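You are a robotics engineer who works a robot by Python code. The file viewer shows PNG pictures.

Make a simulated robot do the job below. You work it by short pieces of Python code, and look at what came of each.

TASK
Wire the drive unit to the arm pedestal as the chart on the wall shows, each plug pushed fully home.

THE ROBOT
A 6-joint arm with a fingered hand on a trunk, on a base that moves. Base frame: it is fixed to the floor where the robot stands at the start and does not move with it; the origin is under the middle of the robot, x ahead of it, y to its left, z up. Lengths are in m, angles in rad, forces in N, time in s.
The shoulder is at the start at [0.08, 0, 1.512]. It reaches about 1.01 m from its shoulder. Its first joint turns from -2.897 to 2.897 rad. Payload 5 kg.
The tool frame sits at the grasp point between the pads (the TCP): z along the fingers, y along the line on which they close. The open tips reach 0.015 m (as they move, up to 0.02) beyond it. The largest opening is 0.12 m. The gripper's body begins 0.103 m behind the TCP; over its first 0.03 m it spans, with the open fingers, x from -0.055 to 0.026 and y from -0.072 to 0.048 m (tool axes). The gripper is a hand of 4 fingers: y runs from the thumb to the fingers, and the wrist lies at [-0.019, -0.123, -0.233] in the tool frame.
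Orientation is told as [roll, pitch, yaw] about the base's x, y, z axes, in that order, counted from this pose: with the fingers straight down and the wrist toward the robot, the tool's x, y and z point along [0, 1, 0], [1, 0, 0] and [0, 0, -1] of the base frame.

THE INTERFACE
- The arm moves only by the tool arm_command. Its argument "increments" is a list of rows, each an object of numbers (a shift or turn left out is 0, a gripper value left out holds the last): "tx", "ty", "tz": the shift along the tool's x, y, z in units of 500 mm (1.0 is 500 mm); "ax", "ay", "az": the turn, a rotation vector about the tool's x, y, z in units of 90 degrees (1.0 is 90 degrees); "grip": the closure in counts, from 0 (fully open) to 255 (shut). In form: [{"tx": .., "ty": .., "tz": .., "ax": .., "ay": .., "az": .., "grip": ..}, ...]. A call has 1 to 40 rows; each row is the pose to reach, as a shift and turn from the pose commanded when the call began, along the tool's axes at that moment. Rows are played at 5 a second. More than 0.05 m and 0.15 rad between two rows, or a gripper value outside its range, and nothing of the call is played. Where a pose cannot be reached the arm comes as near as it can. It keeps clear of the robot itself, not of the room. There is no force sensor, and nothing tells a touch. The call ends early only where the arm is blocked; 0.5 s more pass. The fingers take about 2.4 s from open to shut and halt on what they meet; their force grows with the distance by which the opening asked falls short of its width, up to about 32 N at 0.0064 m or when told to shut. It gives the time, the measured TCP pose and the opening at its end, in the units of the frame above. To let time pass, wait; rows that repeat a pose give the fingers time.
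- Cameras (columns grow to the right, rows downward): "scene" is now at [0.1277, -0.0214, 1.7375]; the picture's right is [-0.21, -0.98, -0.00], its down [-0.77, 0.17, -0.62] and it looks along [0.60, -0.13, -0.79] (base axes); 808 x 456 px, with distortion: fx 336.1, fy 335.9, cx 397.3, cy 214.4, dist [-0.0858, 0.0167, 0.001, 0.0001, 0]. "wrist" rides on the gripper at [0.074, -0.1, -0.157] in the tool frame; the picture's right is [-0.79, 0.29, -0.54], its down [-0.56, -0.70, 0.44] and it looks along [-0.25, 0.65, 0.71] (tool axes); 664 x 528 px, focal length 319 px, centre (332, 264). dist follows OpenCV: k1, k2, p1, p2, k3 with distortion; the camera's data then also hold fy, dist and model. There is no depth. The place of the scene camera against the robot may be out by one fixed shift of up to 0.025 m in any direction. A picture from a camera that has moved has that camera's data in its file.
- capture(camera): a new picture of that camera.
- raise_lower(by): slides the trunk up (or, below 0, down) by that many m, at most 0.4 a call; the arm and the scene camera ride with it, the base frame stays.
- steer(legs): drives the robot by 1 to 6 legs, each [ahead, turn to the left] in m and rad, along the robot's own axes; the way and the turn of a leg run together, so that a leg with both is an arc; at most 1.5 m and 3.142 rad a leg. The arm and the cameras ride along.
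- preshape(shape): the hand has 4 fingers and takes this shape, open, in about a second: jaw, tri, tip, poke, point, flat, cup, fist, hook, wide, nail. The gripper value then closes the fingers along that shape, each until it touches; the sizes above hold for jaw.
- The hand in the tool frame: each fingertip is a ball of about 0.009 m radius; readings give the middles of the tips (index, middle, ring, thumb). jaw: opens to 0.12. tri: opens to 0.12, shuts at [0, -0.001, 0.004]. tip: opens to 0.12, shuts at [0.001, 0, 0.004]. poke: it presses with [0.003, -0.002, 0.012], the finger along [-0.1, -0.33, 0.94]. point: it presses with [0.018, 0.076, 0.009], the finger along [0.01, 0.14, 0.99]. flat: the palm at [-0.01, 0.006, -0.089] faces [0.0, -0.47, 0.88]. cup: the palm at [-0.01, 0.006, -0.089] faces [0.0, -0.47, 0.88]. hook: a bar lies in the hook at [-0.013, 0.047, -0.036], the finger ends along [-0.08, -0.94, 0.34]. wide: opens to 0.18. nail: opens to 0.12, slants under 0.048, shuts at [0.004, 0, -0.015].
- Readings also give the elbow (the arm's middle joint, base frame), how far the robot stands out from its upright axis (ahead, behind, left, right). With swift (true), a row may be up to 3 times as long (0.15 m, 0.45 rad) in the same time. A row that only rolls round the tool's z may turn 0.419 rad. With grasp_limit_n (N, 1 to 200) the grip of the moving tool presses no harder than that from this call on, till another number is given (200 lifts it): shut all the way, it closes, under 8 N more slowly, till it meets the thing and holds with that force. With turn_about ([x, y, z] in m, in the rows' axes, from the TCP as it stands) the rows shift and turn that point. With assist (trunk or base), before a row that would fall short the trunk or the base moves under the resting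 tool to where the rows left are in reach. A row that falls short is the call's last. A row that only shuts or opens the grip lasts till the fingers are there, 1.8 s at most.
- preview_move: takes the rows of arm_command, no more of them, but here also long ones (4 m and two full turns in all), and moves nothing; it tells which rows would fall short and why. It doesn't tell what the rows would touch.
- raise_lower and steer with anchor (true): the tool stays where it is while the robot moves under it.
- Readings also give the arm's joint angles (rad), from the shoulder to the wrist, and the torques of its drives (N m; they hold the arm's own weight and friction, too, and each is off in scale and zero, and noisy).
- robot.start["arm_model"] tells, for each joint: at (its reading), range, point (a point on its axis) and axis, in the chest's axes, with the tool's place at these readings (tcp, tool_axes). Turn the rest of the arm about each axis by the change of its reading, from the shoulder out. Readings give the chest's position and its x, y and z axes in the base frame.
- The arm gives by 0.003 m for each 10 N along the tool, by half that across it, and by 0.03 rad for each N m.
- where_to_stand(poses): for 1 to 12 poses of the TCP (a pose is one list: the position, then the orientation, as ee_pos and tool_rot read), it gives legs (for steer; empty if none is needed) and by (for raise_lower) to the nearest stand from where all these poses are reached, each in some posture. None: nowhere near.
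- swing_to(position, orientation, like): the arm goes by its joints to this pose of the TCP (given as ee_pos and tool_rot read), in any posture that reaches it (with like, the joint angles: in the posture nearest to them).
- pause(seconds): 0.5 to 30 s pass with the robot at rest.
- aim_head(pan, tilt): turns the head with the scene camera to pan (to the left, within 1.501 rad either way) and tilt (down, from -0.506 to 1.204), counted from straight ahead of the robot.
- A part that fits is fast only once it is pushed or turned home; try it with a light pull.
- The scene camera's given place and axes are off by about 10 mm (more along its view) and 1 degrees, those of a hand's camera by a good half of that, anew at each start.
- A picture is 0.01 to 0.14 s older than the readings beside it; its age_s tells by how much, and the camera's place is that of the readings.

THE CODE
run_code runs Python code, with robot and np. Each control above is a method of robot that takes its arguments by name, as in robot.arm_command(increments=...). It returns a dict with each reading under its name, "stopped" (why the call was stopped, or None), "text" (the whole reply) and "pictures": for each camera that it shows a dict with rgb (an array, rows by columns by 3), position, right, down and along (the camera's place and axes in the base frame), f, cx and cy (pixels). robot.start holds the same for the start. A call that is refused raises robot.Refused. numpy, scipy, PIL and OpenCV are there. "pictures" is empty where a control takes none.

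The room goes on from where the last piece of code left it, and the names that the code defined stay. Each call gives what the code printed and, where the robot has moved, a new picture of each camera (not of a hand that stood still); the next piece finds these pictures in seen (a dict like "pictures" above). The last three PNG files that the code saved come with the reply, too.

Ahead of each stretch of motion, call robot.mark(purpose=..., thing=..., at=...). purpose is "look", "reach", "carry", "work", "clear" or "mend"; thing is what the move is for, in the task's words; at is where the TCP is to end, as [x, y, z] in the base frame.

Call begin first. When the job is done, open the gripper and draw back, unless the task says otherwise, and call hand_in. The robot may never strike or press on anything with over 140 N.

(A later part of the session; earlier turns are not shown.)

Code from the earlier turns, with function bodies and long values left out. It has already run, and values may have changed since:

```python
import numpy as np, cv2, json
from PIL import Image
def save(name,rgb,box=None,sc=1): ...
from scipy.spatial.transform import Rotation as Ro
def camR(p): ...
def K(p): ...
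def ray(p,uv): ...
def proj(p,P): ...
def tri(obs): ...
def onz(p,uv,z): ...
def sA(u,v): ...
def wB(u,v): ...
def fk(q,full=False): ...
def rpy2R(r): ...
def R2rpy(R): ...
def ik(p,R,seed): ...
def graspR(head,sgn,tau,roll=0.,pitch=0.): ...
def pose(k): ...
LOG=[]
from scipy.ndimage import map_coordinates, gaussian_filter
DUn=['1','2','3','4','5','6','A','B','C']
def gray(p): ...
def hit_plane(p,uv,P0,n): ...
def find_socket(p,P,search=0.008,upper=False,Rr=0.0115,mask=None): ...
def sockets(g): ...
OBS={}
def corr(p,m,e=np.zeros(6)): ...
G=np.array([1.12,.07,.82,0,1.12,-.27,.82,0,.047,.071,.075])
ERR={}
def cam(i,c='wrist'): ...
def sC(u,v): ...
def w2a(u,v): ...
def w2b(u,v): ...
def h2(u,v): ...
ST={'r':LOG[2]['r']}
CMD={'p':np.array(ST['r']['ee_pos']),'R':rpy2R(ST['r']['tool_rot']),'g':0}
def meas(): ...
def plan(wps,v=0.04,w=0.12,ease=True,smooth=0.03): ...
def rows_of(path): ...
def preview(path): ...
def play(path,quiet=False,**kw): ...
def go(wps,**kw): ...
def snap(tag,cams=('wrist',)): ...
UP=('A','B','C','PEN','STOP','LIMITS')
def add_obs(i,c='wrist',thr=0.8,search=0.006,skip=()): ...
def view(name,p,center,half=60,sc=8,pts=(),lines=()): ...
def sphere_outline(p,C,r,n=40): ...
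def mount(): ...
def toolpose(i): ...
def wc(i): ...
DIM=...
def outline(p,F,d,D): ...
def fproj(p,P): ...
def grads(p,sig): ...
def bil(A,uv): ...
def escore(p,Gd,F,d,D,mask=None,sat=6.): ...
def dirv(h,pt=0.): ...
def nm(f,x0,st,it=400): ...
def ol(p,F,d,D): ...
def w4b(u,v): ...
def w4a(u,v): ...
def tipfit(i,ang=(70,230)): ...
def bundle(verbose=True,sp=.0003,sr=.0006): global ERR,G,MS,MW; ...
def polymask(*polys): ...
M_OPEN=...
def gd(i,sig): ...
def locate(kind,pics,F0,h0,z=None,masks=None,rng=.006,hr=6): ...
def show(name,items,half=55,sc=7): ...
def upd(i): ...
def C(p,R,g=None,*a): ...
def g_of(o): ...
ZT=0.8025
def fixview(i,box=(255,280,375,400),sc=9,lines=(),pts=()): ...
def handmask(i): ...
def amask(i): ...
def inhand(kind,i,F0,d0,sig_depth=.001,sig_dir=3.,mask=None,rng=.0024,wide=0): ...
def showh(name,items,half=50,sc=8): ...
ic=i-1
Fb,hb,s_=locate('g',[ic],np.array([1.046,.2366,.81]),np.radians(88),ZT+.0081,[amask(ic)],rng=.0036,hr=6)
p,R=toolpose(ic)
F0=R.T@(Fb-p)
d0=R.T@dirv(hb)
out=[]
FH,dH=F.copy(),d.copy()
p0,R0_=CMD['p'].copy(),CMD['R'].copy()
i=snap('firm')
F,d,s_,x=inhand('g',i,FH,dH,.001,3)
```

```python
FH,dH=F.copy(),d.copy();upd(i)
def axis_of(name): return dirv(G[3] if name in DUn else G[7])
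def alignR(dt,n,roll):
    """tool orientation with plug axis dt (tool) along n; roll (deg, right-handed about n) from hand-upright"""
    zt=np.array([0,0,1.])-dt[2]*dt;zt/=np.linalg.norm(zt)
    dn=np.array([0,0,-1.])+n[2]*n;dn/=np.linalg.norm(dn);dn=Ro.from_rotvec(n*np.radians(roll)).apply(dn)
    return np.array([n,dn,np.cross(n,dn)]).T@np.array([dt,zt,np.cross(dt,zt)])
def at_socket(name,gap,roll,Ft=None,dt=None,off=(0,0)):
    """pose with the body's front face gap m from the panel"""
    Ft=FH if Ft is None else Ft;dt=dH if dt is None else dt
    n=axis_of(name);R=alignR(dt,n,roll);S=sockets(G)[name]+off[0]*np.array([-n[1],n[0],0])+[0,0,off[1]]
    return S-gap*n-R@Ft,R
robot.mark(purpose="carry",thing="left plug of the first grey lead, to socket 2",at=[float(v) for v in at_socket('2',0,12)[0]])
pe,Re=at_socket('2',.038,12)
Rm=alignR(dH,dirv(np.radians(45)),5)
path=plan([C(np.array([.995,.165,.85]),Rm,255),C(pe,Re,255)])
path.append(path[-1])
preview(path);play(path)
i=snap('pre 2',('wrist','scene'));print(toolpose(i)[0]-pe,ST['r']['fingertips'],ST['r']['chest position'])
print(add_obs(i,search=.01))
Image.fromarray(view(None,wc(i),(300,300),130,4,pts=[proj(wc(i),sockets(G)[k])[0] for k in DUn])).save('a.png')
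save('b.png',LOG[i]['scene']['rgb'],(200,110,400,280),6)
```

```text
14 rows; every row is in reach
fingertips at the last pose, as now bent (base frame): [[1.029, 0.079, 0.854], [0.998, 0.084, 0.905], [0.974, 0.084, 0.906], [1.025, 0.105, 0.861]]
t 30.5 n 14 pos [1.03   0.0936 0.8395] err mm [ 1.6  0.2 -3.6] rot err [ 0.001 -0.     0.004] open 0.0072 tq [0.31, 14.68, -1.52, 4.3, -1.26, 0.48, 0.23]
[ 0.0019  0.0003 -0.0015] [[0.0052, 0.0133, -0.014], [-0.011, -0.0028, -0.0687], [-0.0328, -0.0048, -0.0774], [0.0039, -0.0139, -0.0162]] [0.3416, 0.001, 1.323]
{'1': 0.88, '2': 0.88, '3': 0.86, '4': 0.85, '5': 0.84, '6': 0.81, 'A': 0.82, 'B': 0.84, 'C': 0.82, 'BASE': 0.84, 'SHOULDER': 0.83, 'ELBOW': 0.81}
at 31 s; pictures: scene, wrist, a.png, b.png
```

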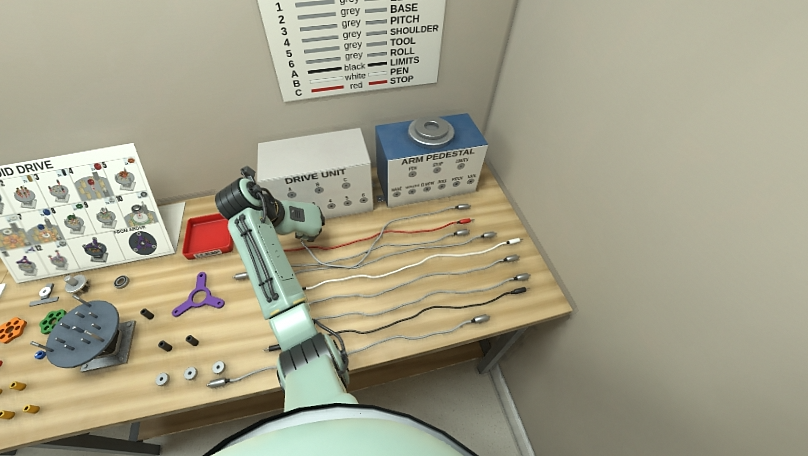

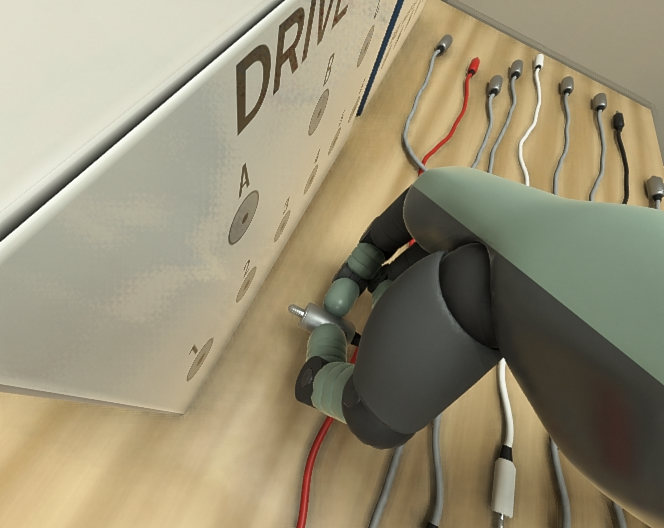

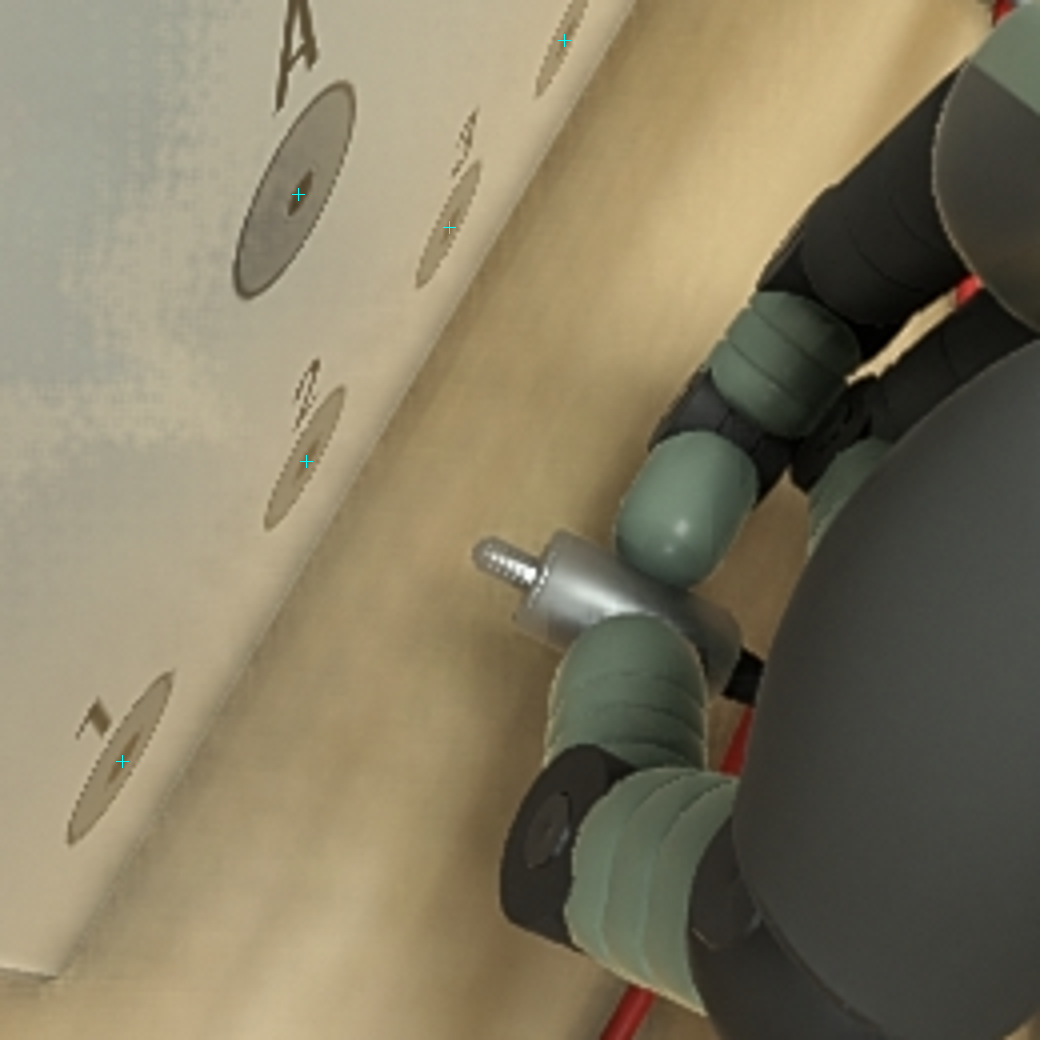

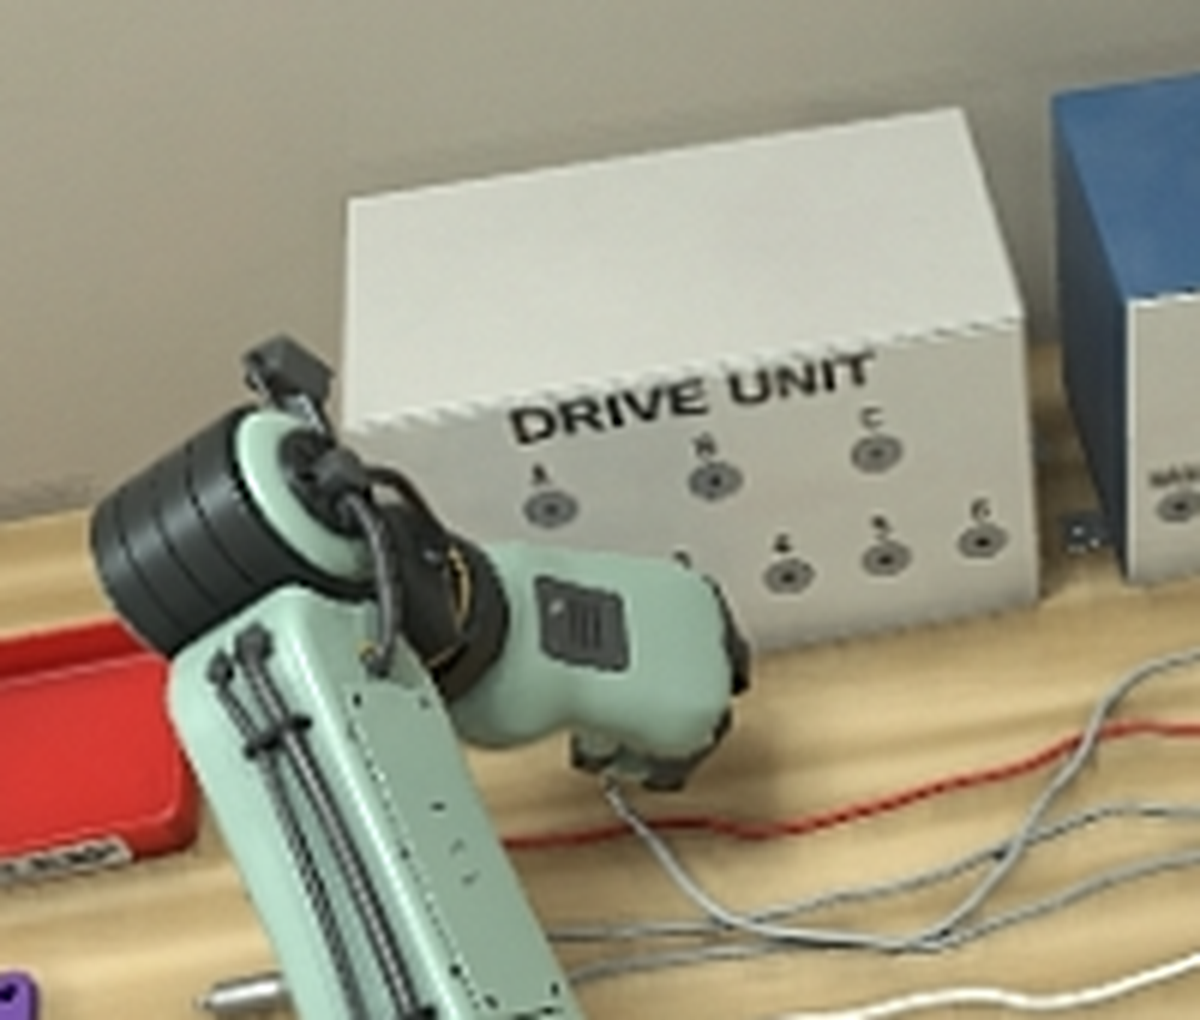

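```python
def find_socket(p,P,search=0.008,upper=False,Rr=0.0115,mask=None):
    st=0.0004;N=int((Rr+0.003+search)/st);g=np.arange(-N,N+1)*st
    e=np.array([np.sin(.02),-np.cos(.02),0]);Y,Z=np.meshgrid(g,g);Q=np.outer(Y.ravel(),e)-np.outer(Z.ravel(),[0,0,1.])+P
    H,Wd=p['rgb'].shape[:2];v=P-p['position']
    if v@p['along']<0.03 or v[0]/np.linalg.norm(v)<0.07: return None,0
    c=proj(p,P)[0]
    if not(8<c[0]<Wd-8 and 8<c[1]<H-8): return None,0
    uv=proj(p,Q)
    im=map_coordinates(gray(p),[uv[:,1],uv[:,0]],order=3,mode='nearest').reshape(Y.shape).astype(np.float32)
    M=int((Rr+0.003)/st);g2=np.arange(-M,M+1)*st;rr=np.hypot(*np.meshgrid(g2,g2))
    graz=v[0]/np.linalg.norm(v)<0.45
    rh=0.002 if upper else 0.003
    T=np.where(rr<rh,0.68 if graz else 0.15,np.where(rr<Rr-0.001,0.68,np.where(rr<Rr,0.5,1.))).astype(np.float32)
    px=np.linalg.norm(v)/p['f'];T=gaussian_filter(T,0.5*px/st)
    res=cv2.matchTemplate(im,T,cv2.TM_CCOEFF_NORMED)
    i,j=np.unravel_index(res.argmax(),res.shape);sc=res[i,j]
    if not(0<i<res.shape[0]-1 and 0<j<res.shape[1]-1): return None,0
    di=0.5*(res[i-1,j]-res[i+1,j])/(res[i-1,j]-2*sc+res[i+1,j]);dj=0.5*(res[i,j-1]-res[i,j+1])/(res[i,j-1]-2*sc+res[i,j+1])
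    return proj(p,P+e*(j+dj+M-N)*st-np.array([0,0,(i+di+M-N)*st]))[0],float(sc)
for Rr in (.0105,.011,.0115,.012,.0125): print(Rr,[round(find_socket(wc(ii),sockets(G)[k],.006,k in UP,Rr)[1],3) for ii,k in ((3,'1'),(3,'A'),(i,'1'),(i,'2'),(i,'A'),(i,'B'))])
print(add_obs(i,search=.008));print(add_obs(i,'scene',.9))
S=sockets(G)
for k,u in OBS[(i,'wrist')].items(): print(k,u-proj(wc(i),S[k])[0])
```

```text
0.0105 [0.937, 0.91, 0.864, 0.864, 0.858, 0.864]
0.011 [0.978, 0.969, 0.905, 0.899, 0.927, 0.92]
0.0115 [0.959, 0.926, 0.869, 0.882, 0.839, 0.883]
0.012 [0.9, 0.833, 0.791, 0.815, 0.749, 0.803]
0.0125 [0.816, 0.743, 0.71, 0.727, 0.684, 0.725]
{'1': 0.87, '2': 0.88, '3': 0.88, '4': 0.87, '5': 0.85, '6': 0.84, 'A': 0.84, 'B': 0.88, 'C': 0.87, 'BASE': 0.82}
{'4': 0.98, '5': 0.98, '6': 0.98, 'A': 0.98, 'B': 0.97, 'C': 0.98, 'BASE': 0.96, 'SHOULDER': 0.97, 'ELBOW': 0.96, 'ROLL': 0.97, 'PITCH': 0.97, 'TOOL': 0.97, 'PEN': 0.98, 'STOP': 0.97, 'LIMITS': 0.98}
1 [ 0.1986 -1.4588]
2 [ 0.0319 -0.938 ]
3 [-0.0886 -0.6071]
4 [-0.0659 -0.519 ]
5 [-0.0645 -0.3772]
6 [-0.0788 -0.2305]
A [-0.3873 -0.2375]
B [-0.2792 -0.2258]
C [-0.252  -0.0926]
BASE [-0.0389 -0.1888]
at 31 s; pictures: none, as the robot has not moved
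```

```python
find_socket.__defaults__=(0.008,False,0.011,None)
for k in list(OBS):
    old=OBS[k]
    if old:
        add_obs(k[0],k[1],.85,.005);OBS[k]={a:u for a,u in OBS[k].items() if a in old}
bundle(sp=.0006,sr=.0008)
for k in ERR: print(k,ERR[k]*1e3)
for k,kind,F0,pics,ms in (('g2','g',[.9415,.270,.811],[3,4,11,12],None),('r','c',[.994,.2475,.8085],[3,4,6,9,11,12,13],None)):
    ms=[None if a==3 else (amask(a) if a>=12 else M_OPEN) for a in pics]
    F,h,s_=locate(kind,pics,np.array(F0),np.radians(90),None,ms,rng=.0024,hr=0);print(k,F,np.degrees(h),s_,F[2]-DIM[kind]['rb'])
```

```text
G [ 1.0829  0.0279  0.8558  0.019   1.0889 -0.2919  0.8559  0.0188  0.045   0.07    0.07  ] 
sd [0.0007 0.0006 0.0016 0.0014 0.0008 0.0005 0.0016 0.0016 0.     0.0001 0.0001] 
MW [ 0.0048  0.0005  0.0015  0.0064  0.0064 -0.0074] [0.0008 0.0008 0.0015 0.001  0.0009 0.0011] 
MS [ 0.0058 -0.0074 -0.0112  0.0119  0.0257  0.0061] [0.0017 0.002  0.0017 0.0018 0.0015 0.0012] rms 0.31999438025020677
(0, 'scene') [ 0.0512  0.0695 -0.1846 -0.0213  0.0825 -0.1867]
(0, 'wrist') [ 0.0423 -0.2425 -0.1709  0.4894  0.1625 -0.2092]
(1, 'scene') [ 0.5109  0.5222 -0.9531 -0.088  -0.3313 -0.1647]
(1, 'wrist') [-0.1436  0.4835 -1.3235  2.3117  0.6979 -0.5497]
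(2, 'scene') [ 0.0565  0.0058  0.1678 -0.059   0.0492  0.0984]
(2, 'wrist') [-0.1838  0.1486  0.1431 -0.1148 -0.0822  0.192 ]
(3, 'wrist') [ 0.0782  0.7104  0.6165 -0.2834  0.0912  0.192 ]
(4, 'scene') [-0.0792 -0.0475  0.0254  0.0686 -0.0643  0.0707]
(4, 'wrist') [-0.0166 -0.6206 -0.3751  0.2058  0.0532 -0.0493]
(17, 'scene') [-0.0398 -0.0601  0.0117  0.0467  0.0013  0.0403]
(17, 'wrist') [ 0.0554 -0.0225 -0.0732 -0.2943 -0.2412 -0.1658]
g2 [0.9414 0.2693 0.811 ] 90.78494284272573 137.6631941888857 0.8028928342351229
r [0.9933 0.2469 0.809 ] 89.13810696518557 325.5015689860105 0.8032964095642772
at 31 s; pictures: none, as the robot has not moved
```

```python
ZT=0.8029;DIM['g']['rb']=.008
p,R=toolpose(14)
for ii in (15,17):
    for sd,sdir in ((.0003,1),(.01,15)):
        F,d,s_,x=inhand('g',ii,FH,dH,sd,sdir,rng=.0016);print(ii,F,d,round(s_,1),x)
F15,d15,_,_=inhand('g',15,FH,dH,.0003,1,rng=.0016)
F14,d14,_,x=inhand('g',14,F15,d15,.0003,1,rng=.0001);print(F14,d14,x)
c=wc(14);o=c['position']
def on(Pt):
    v=p+R@Pt-o;return R.T@(o+v*(ZT+.008-o[2])/v[2]-p)
A,B=on(F14),on(F14-.03*d14);print('plane',A,(A-B)/np.linalg.norm(A-B),np.linalg.norm(A-B),'at pinch',A+(B-A)*.55)
showh('a.png',[(14,'g',F14,d14),(17,'g',F,d)])
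```

```text
15 [ 0.0202 -0.0037 -0.009 ] [0.9598 0.0186 0.28  ] 34.6 [-0.0004  0.0003  0.0059  0.      0.0007]
15 [ 0.0201 -0.0036 -0.0089] [0.9597 0.0179 0.2804] 34.7 [-0.0004  0.0003  0.0067  0.0001  0.0006]
17 [ 0.0207 -0.0034 -0.009 ] [0.9618 0.026  0.2725] 30.9 [ 0.0001 -0.     -0.0045  0.     -0.0021]
17 [ 0.0202 -0.0027 -0.008 ] [0.9615 0.0238 0.2739] 31.0 [-0.0001 -0.     -0.0019  0.0014 -0.002 ]
[ 0.0198 -0.0046 -0.0086] [ 0.9472 -0.0453  0.3174] [-0.0002  0.001   0.0752 -0.      0.0008]
plane [ 0.0199 -0.0047 -0.0089] [ 0.9665 -0.0928  0.2392] 0.03059840460670648 at pinch [ 0.0037 -0.0032 -0.0129]
at 31 s; pictures: a.png
```

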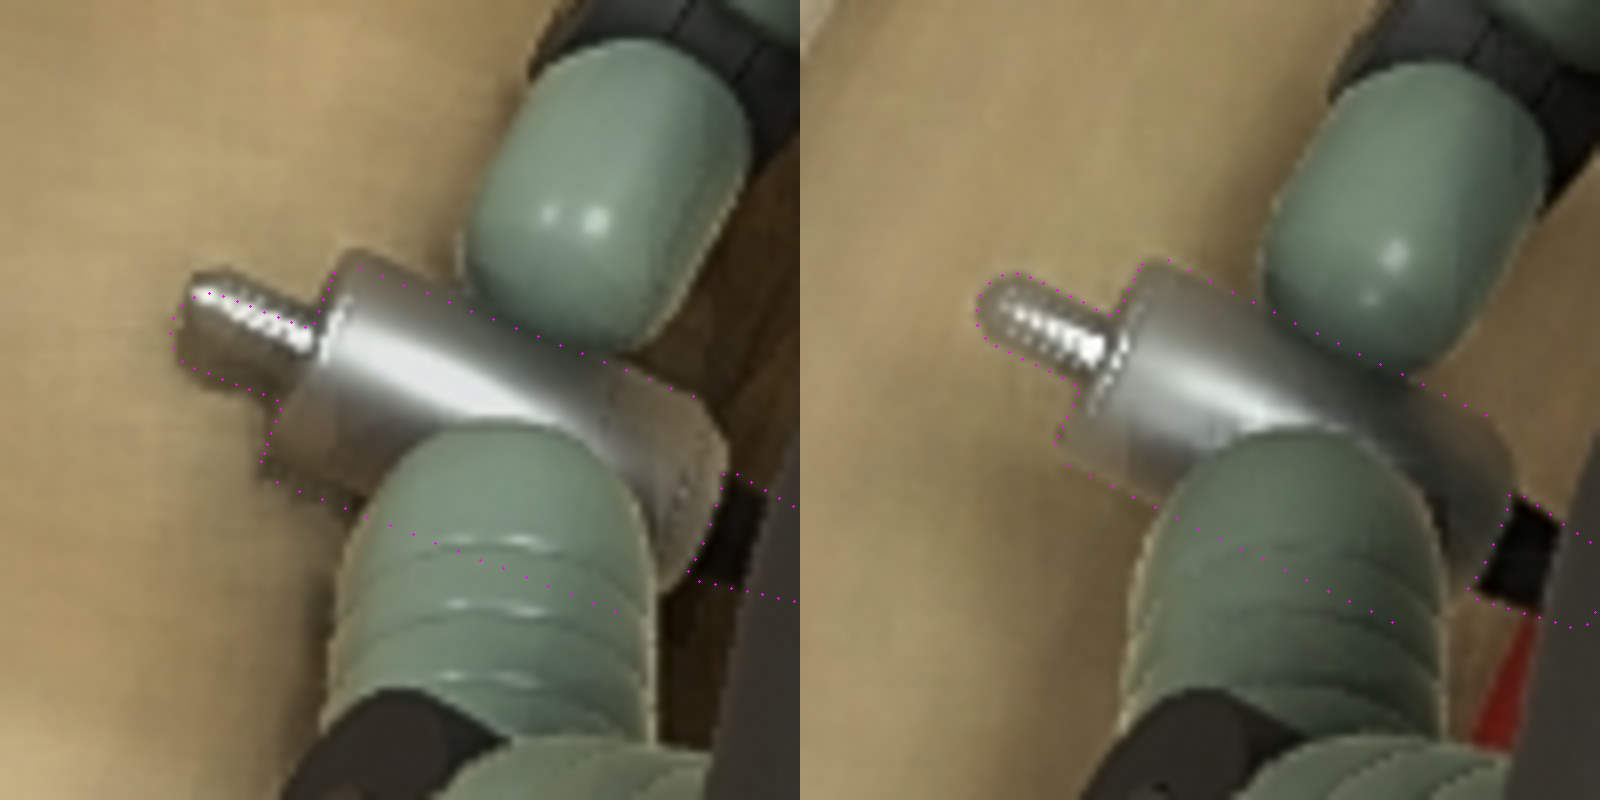

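```python
FH=np.array([.0204,-.0033,-.0088]);dH=np.array([.967,.002,.254]);dH/=np.linalg.norm(dH)
def state(i,name,kind='g'):
    """pin tip and axis against the socket: gap of body face, lateral (left +), up, yaw, pitch"""
    p,R=toolpose(i);n=axis_of(name);l=np.array([-n[1],n[0],0]);S=sockets(G)[name]
    F=p+R@FH;d=R@dH;t=F+d*DIM[kind]['lp']-S
    return dict(gap=round(-(F-S)@n*1e3,1),left=round(t@l*1e3,1),up=round(t[2]*1e3,1),yaw=round(np.degrees(d@l),1),pitch=round(np.degrees(d[2]),1))
def pst(i,name,kind='g'): print({k:float(v) for k,v in state(i,name,kind).items()},'chest',LOG[i]['r']['chest position'])
pst(17,'2');upd(17)
robot.mark(purpose="work",thing="push the plug into socket 2",at=[float(v) for v in at_socket('2',0,12)[0]])
play([C(*at_socket('2',g_,12),255) for g_ in (.032,.025,.019,.015,.0135)])
i=snap('near 2');pst(i,'2');print(add_obs(i))
Image.fromarray(view(None,wc(i),(300,310),80,6,pts=[proj(wc(i),sockets(G)[k])[0] for k in DUn])).save('a.png')
```

```text
{'gap': 36.2, 'left': 1.0, 'up': -0.9, 'yaw': 1.0, 'pitch': 1.6} chest [0.3416, 0.001, 1.323]
t 31.8 n 5 pos [1.0522 0.0947 0.8414] err mm [ 1.5  1.3 -3.4] rot err [ 0.004 -0.002  0.004] open 0.0073 tq [0.31, 15.72, -1.61, 5.01, -1.18, 0.38, 0.25]
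{'gap': 14.1, 'left': 0.1, 'up': 0.5, 'yaw': 0.1, 'pitch': 0.1} chest [0.3416, 0.001, 1.323]
{}
at 32 s; pictures: scene, wrist, a.png
```

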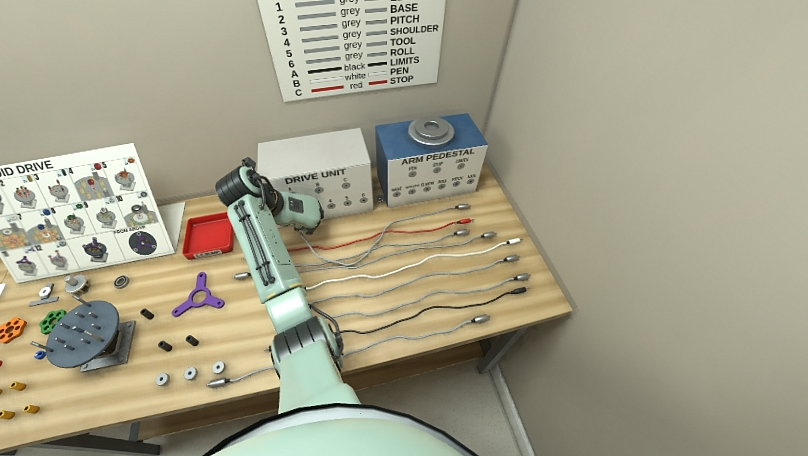

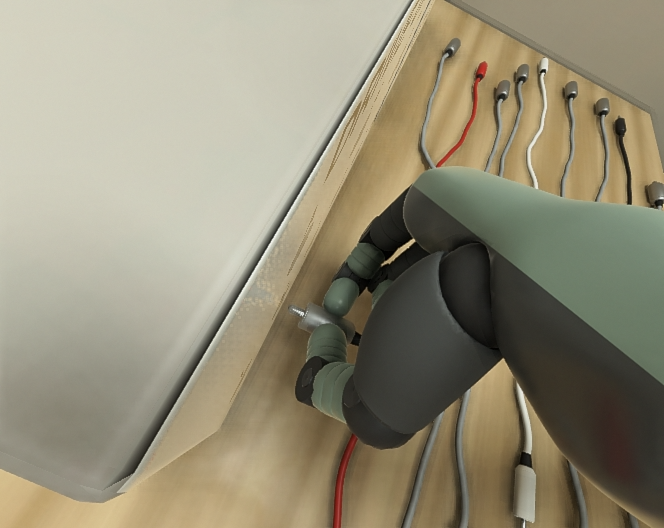

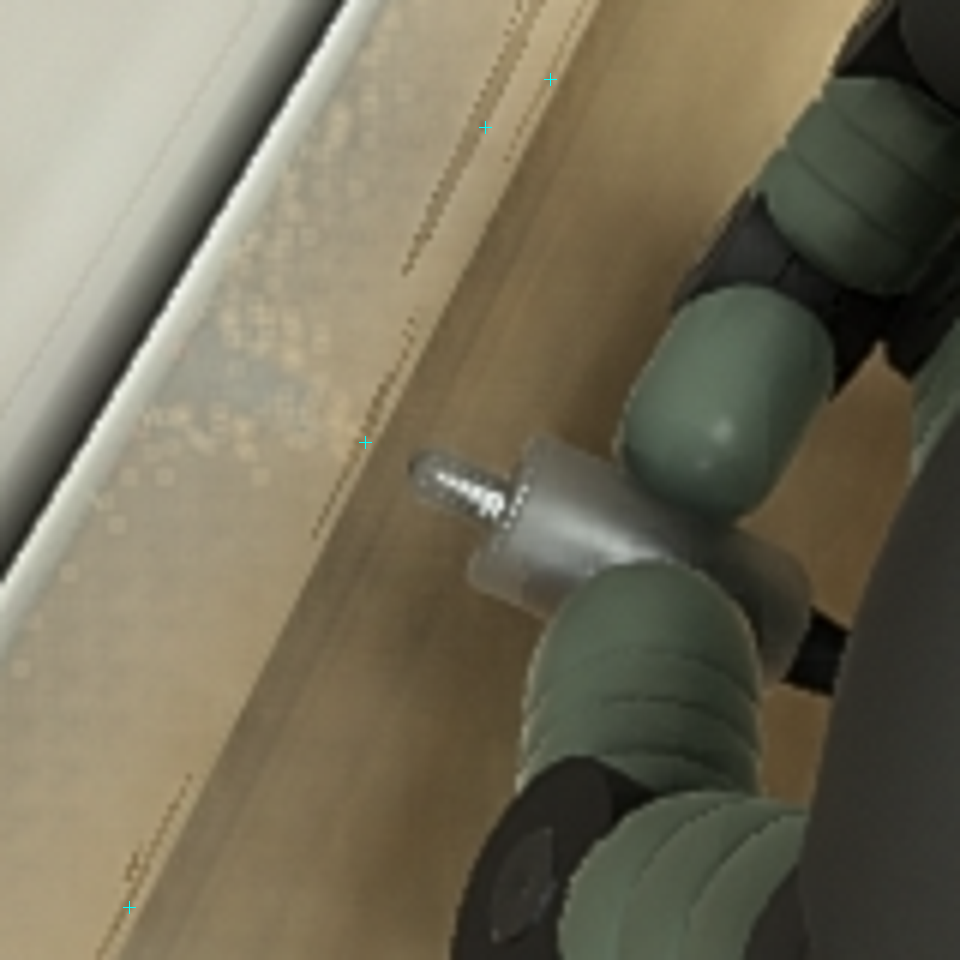

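```python
upd(i)
play([C(*at_socket('2',g_,12),255) for g_ in (.0115,.009,.0065,.004,.003)])
i=snap('push 2');pst(i,'2');print(ST['r']['fingertips'])
F,d,s_,x=inhand('g',i,FH,dH,.0005,1,rng=.0016);print(F,d,x)
Image.fromarray(view(None,wc(i),(310,320),60,8,pts=[proj(wc(i),sockets(G)[k])[0] for k in DUn])).save('a.png')
```

```text
t 33.3 n 5 pos [1.0605 0.0945 0.8423] err mm [-1.3  1.  -2. ] rot err [-0.002  0.006  0.006] open 0.0073 tq [0.3, 17.12, -1.83, 5.43, -1.11, 1.81, 0.33]
{'gap': 5.1, 'left': 1.0, 'up': 0.6, 'yaw': -0.0, 'pitch': -0.4} chest [0.3401, 0.0012, 1.3218]
[[0.0049, 0.0134, -0.0148], [-0.011, -0.0028, -0.0687], [-0.0328, -0.0048, -0.0774], [0.0034, -0.0146, -0.0163]]
[ 0.0161 -0.0025 -0.0106] [0.9736 0.0576 0.2208] [-0.0046 -0.001  -0.0652  0.     -0.0001]
at 33 s; pictures: scene, wrist, a.png
```

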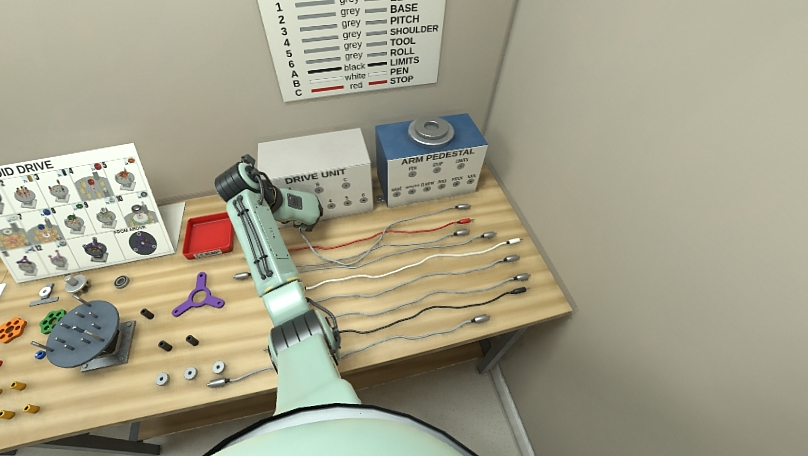

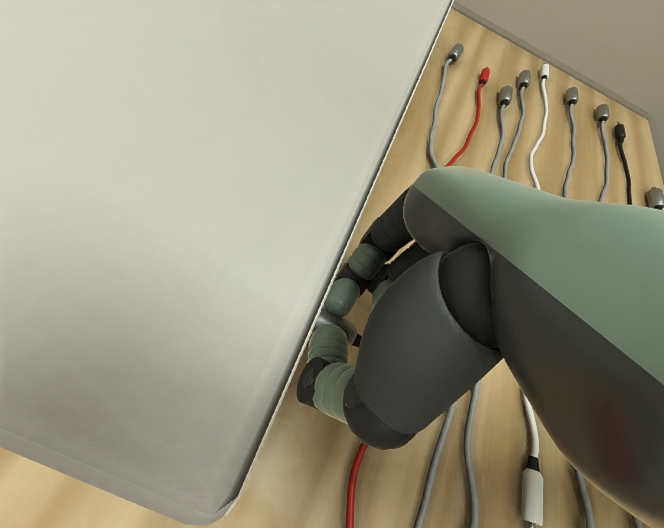

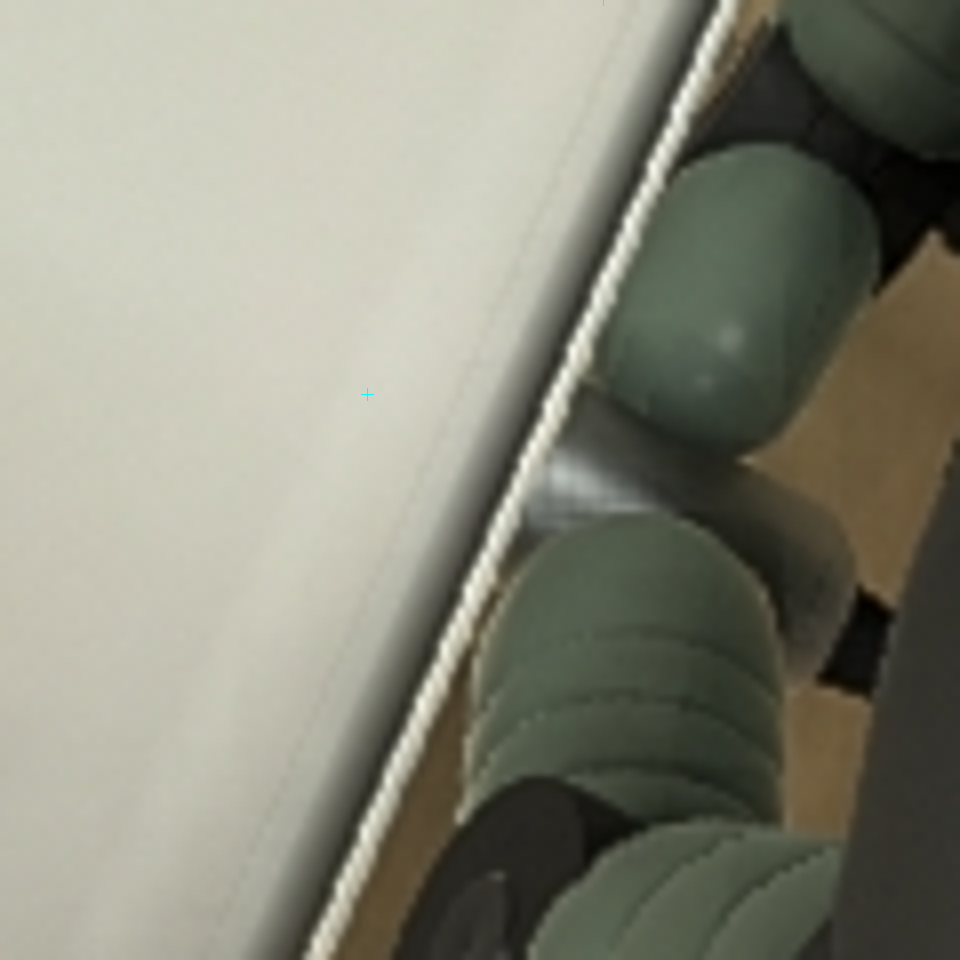

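```python
play([C(*at_socket('2',g_,12),255) for g_ in (.001,-.001,-.003,-.005,-.006)])
i=snap('home 2');pst(i,'2');print(ST['r']['fingertips'])
Image.fromarray(np.hstack([view(None,wc(a),(340,330),40,8) for a in (i-2,i)])).save('a.png')
```

```text
t 34.8 n 5 pos [1.0636 0.0942 0.8424] err mm [-7.2  0.5 -1.9] rot err [-0.001  0.007  0.005] open 0.0066 tq [0.57, 20.67, -1.93, 5.97, -1.37, 5.02, 0.59]
{'gap': -0.6, 'left': -0.9, 'up': -0.3, 'yaw': -0.1, 'pitch': -0.5} chest [0.3378, 0.0019, 1.3222]
[[0.008, 0.0136, -0.014], [-0.011, -0.0028, -0.0687], [-0.0328, -0.0048, -0.0774], [0.0019, -0.0131, -0.0165]]
at 35 s; pictures: scene, wrist, a.png
```

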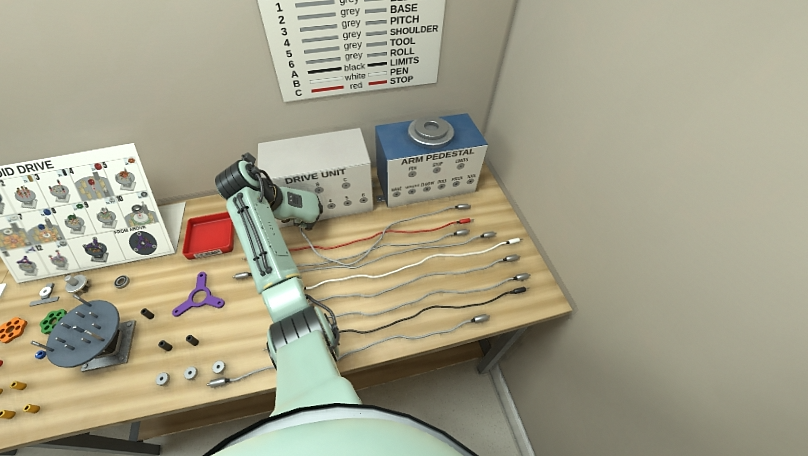

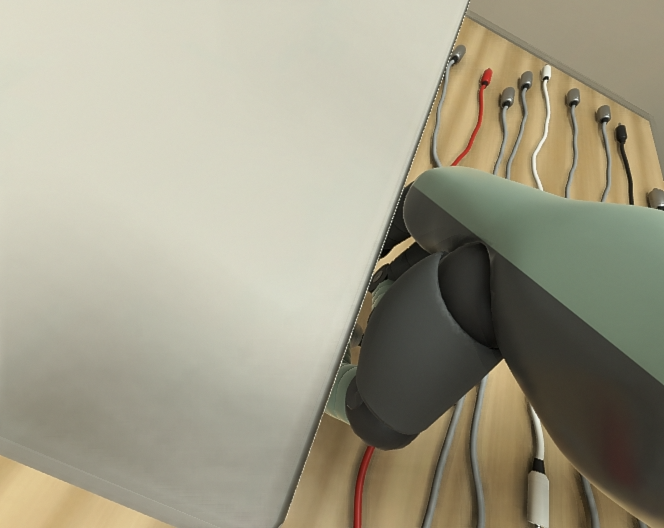

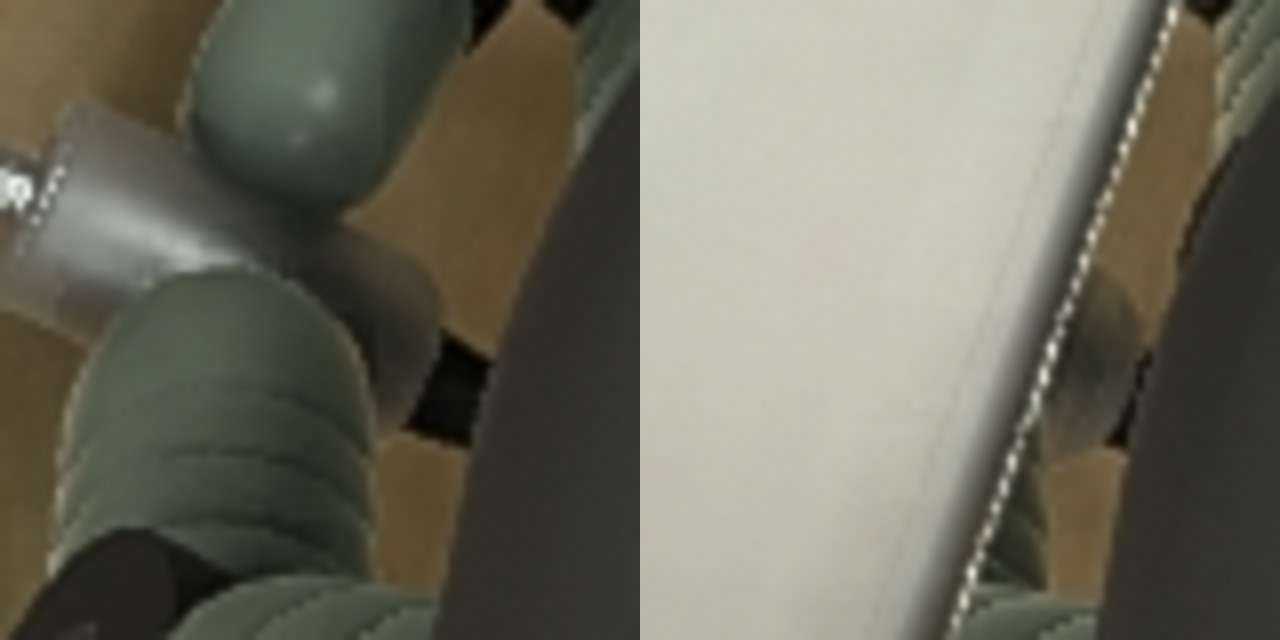

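```python
def edge_pts(i,guess,rows):
    g=gray(LOG[i]['wrist']);out=[]
    (u0,v0),(u1,v1)=guess
    for v in rows:
        u=u0+(u1-u0)*(v-v0)/(v1-v0);a=int(u)-9;seg=gaussian_filter(g[v,a:a+19],.7);k=np.argmax(seg[1:-1]-0.5*(np.r_[seg[0],seg[:-3]]+np.r_[seg[3:],seg[-1]]))+1
        out.append((a+k,v))
    return np.array(out,float)
E={17:((283,3),(3,243)),18:((418,3),(130,478)),19:((452,3),(240,497)),20:((470,3),(288,515))}
ims=[]
for ii,gs in E.items():
    e=edge_pts(ii,gs,range(10,230 if ii==17 else 470,8));c=wc(ii)
    n=axis_of('2');S=sockets(G)['2']
    sl=[]
    for u in e:
        o,d=ray(c,u);sl.append((d@n)/(-d[2]))
    print(ii,'cam x rel face',round((c['position']-S)@n*1e3,2),'z',round((c['position'][2]-S[2])*1e3,2),'slope',np.median(sl).round(4),np.std(sl).round(4),[round(((c['position']-S)@n+np.median(sl)*(c['position'][2]-S[2]-h))*1e3,2) for h in (.13,.133,.136)])
print([ (a,LOG[a]['r']['joint torques']) for a in (17,18,19,20)])
```

```text
17 cam x rel face -33.15 z 172.28 slope 0.8554 0.0012 [np.float64(3.02), np.float64(0.45), np.float64(-2.12)]
18 cam x rel face -5.62 z 174.19 slope 0.1588 0.0011 [np.float64(1.4), np.float64(0.92), np.float64(0.44)]
19 cam x rel face 5.11 z 173.94 slope -0.1016 0.0015 [np.float64(0.64), np.float64(0.95), np.float64(1.25)]
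20 cam x rel face 11.27 z 172.95 slope -0.2343 0.0106 [np.float64(1.21), np.float64(1.91), np.float64(2.61)]
[(17, [0.31, 14.68, -1.52, 4.3, -1.26, 0.48, 0.23]), (18, [0.31, 15.72, -1.61, 5.01, -1.18, 0.38, 0.25]), (19, [0.3, 17.12, -1.83, 5.43, -1.11, 1.81, 0.33]), (20, [0.57, 20.67, -1.93, 5.97, -1.37, 5.02, 0.59])]
at 35 s; pictures: none, as the robot has not moved
```

```python
robot.mark(purpose="mend",thing="regrip the plug in socket 2",at=[float(v) for v in at_socket('2',.0125,12)[0]])
play([C(*at_socket('2',g_,12),gg) for g_,gg in ((-.002,255),(.001,255),(.001,226),(.004,226),(.008,226),(.012,226),(.0135,226))])
i=snap('regrip 2');pst(i,'2');print(ST['r']['fingertips'])
p,R=toolpose(i);S=sockets(G)['2'];n=axis_of('2')
F,d,s_,x=inhand('g',i,R.T@(S-.005*n-p),R.T@n,.0005,1,rng=.0032);print(F,d,x,'world',p+R@F-S,R@d)
showh('a.png',[(i,'g',F,d,[proj(wc(i),S)[0]])],55,9)
```

```text
t 37.4 n 7 pos [1.0507 0.096  0.8439] err mm [-0.6  2.7 -0.4] rot err [-0.002  0.004  0.006] open 0.0124 tq [0.85, 14.9, -1.82, 5.07, -1.07, 0.25, 0.15]
{'gap': 13.3, 'left': -0.2, 'up': 1.9, 'yaw': 0.1, 'pitch': -0.4} chest [0.3401, 0.0015, 1.3223]
[[0.0052, 0.0157, -0.0141], [-0.0119, -0.0053, -0.0566], [-0.0331, -0.0079, -0.0661], [0.0028, -0.017, -0.0149]]
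[ 0.0301 -0.0019 -0.0051] [0.975  0.0476 0.217 ] [ 0.002  -0.0015 -0.0542 -0.     -0.0029] world [-0.003  -0.0015  0.0005] [ 0.9993 -0.0313  0.0205]
at 37 s; pictures: scene, wrist, a.png
```

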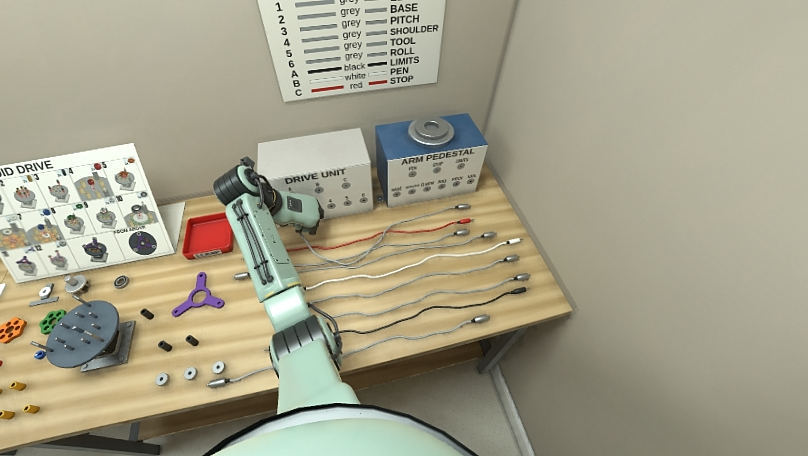

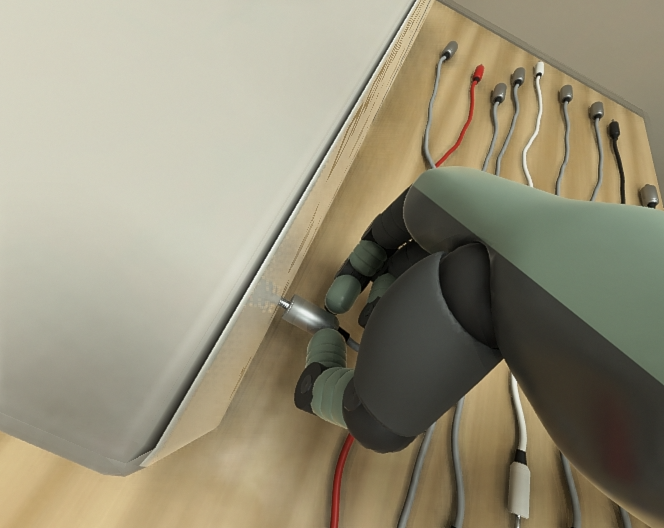

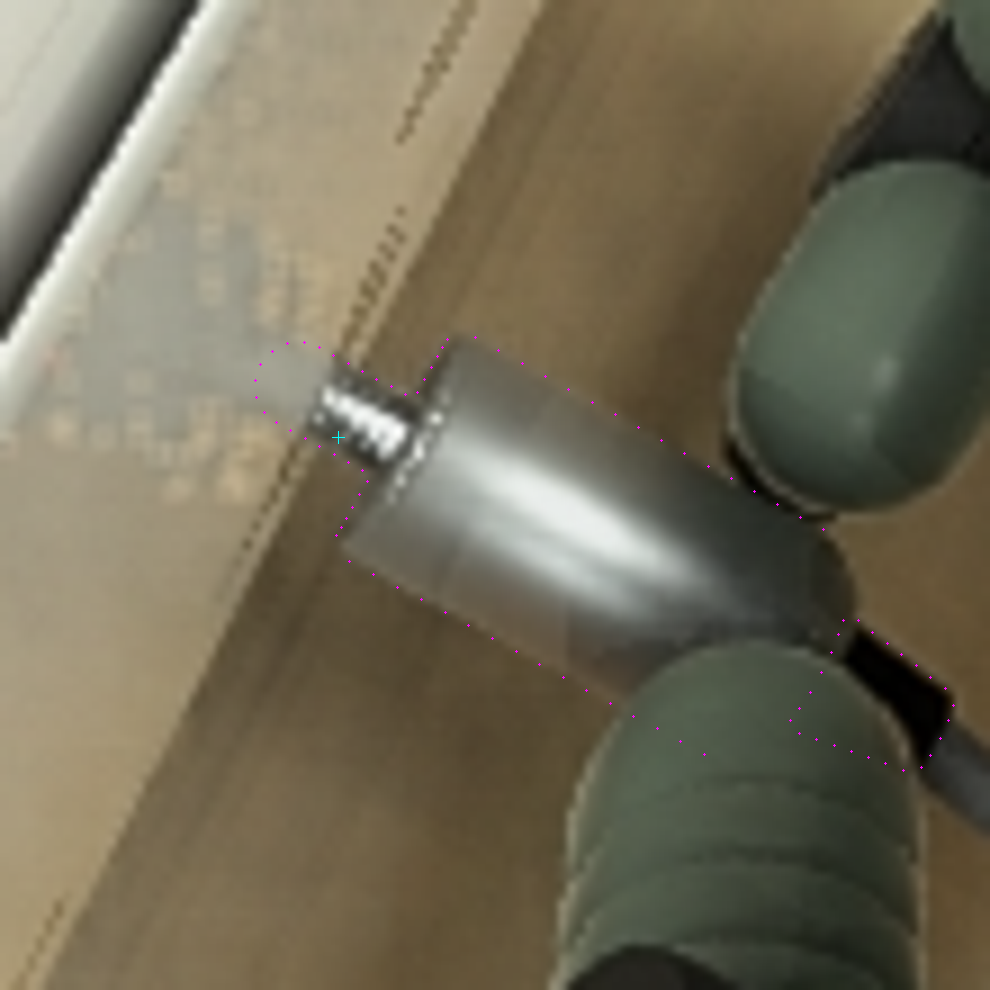

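```python
robot.mark(purpose="work",thing="push the plug home in socket 2",at=[float(v) for v in at_socket('2',.003,12)[0]])
A=lambda g_,gg:C(*at_socket('2',g_,12),gg)
play([A(.0105,226),A(.009,226),A(.009,255)],grasp_limit_n=200)
i0=snap('regripped 2');pst(i0,'2');print(ST['r']['fingertips'])
play([A(g_,255) for g_ in (.006,.003,.0,-.003,-.005,-.006)])
i=snap('home 2b');pst(i,'2');print(ST['r']['fingertips'])
Image.fromarray(np.hstack([view(None,wc(a),(325,325),50,8) for a in (i0,i)])).save('a.png')
def topedge(i,name,guess=None,h=.133):
    c=wc(i);n=axis_of(name);S=sockets(G)[name];l=np.array([-n[1],n[0],0]);g=gray(LOG[i]['wrist'])
    best=None
    for dx in np.arange(-.004,.004,.0001):
        P=S+[0,0,h]+n*(.0008+dx)+np.outer(np.linspace(-.05,.03,60),l);P=P[(P-c['position'])@c['along']>.012];uv=fproj(c,P)
        ok=(uv[:,0]>4)&(uv[:,0]<659)&(uv[:,1]>2)&(uv[:,1]<525);uv=uv[ok]
        f=lambda du:map_coordinates(g,[uv[:,1],uv[:,0]+du],order=1)
        sc=np.mean(f(0)-np.maximum(f(-5),f(3)))
        if best is None or sc>best[0]:best=(sc,dx)
    return round(best[1]*1e3,1),round(best[0],1)
print([topedge(a,'2') for a in (17,18,19,20,21,i0,i)])
```

```text
t 39.0 n 3 pos [1.0549 0.0959 0.8444] err mm [-0.9  2.5  0.1] rot err [-0.002  0.004  0.004] open 0.0062 tq [-0.32, 15.82, -2.09, 4.88, -0.95, 0.5, 0.23]
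{'gap': 9.6, 'left': 1.9, 'up': -0.1, 'yaw': 0.0, 'pitch': -0.3} chest [0.34, 0.0014, 1.3223]
[[0.0046, 0.0127, -0.0141], [-0.0119, -0.0035, -0.0622], [-0.0323, -0.008, -0.0706], [0.0023, -0.0139, -0.0162]]
t 40.5 n 6 pos [1.0603 0.0939 0.8425] err mm [-10.5   0.2  -1.8] rot err [-0.003  0.008  0.003] open 0.0058 tq [0.75, 23.06, -2.53, 6.54, -1.22, 7.71, 0.8]
{'gap': 4.2, 'left': 0.4, 'up': -0.7, 'yaw': -0.2, 'pitch': -0.7} chest [0.3372, 0.0005, 1.321]
[[0.0046, 0.0127, -0.0141], [-0.0119, -0.0027, -0.0693], [-0.033, -0.0068, -0.0766], [-0.0007, -0.0131, -0.0177]]
[(np.float64(-0.8), np.float64(18.9)), (np.float64(0.1), np.float64(42.7)), (np.float64(0.1), np.float64(38.4)), (np.float64(3.3), np.float64(1.6)), (np.float64(1.6), np.float64(46.2)), (np.float64(0.5), np.float64(40.3)), (np.float64(0.2), np.float64(16.9))]
at 41 s; pictures: scene, wrist, a.png
```

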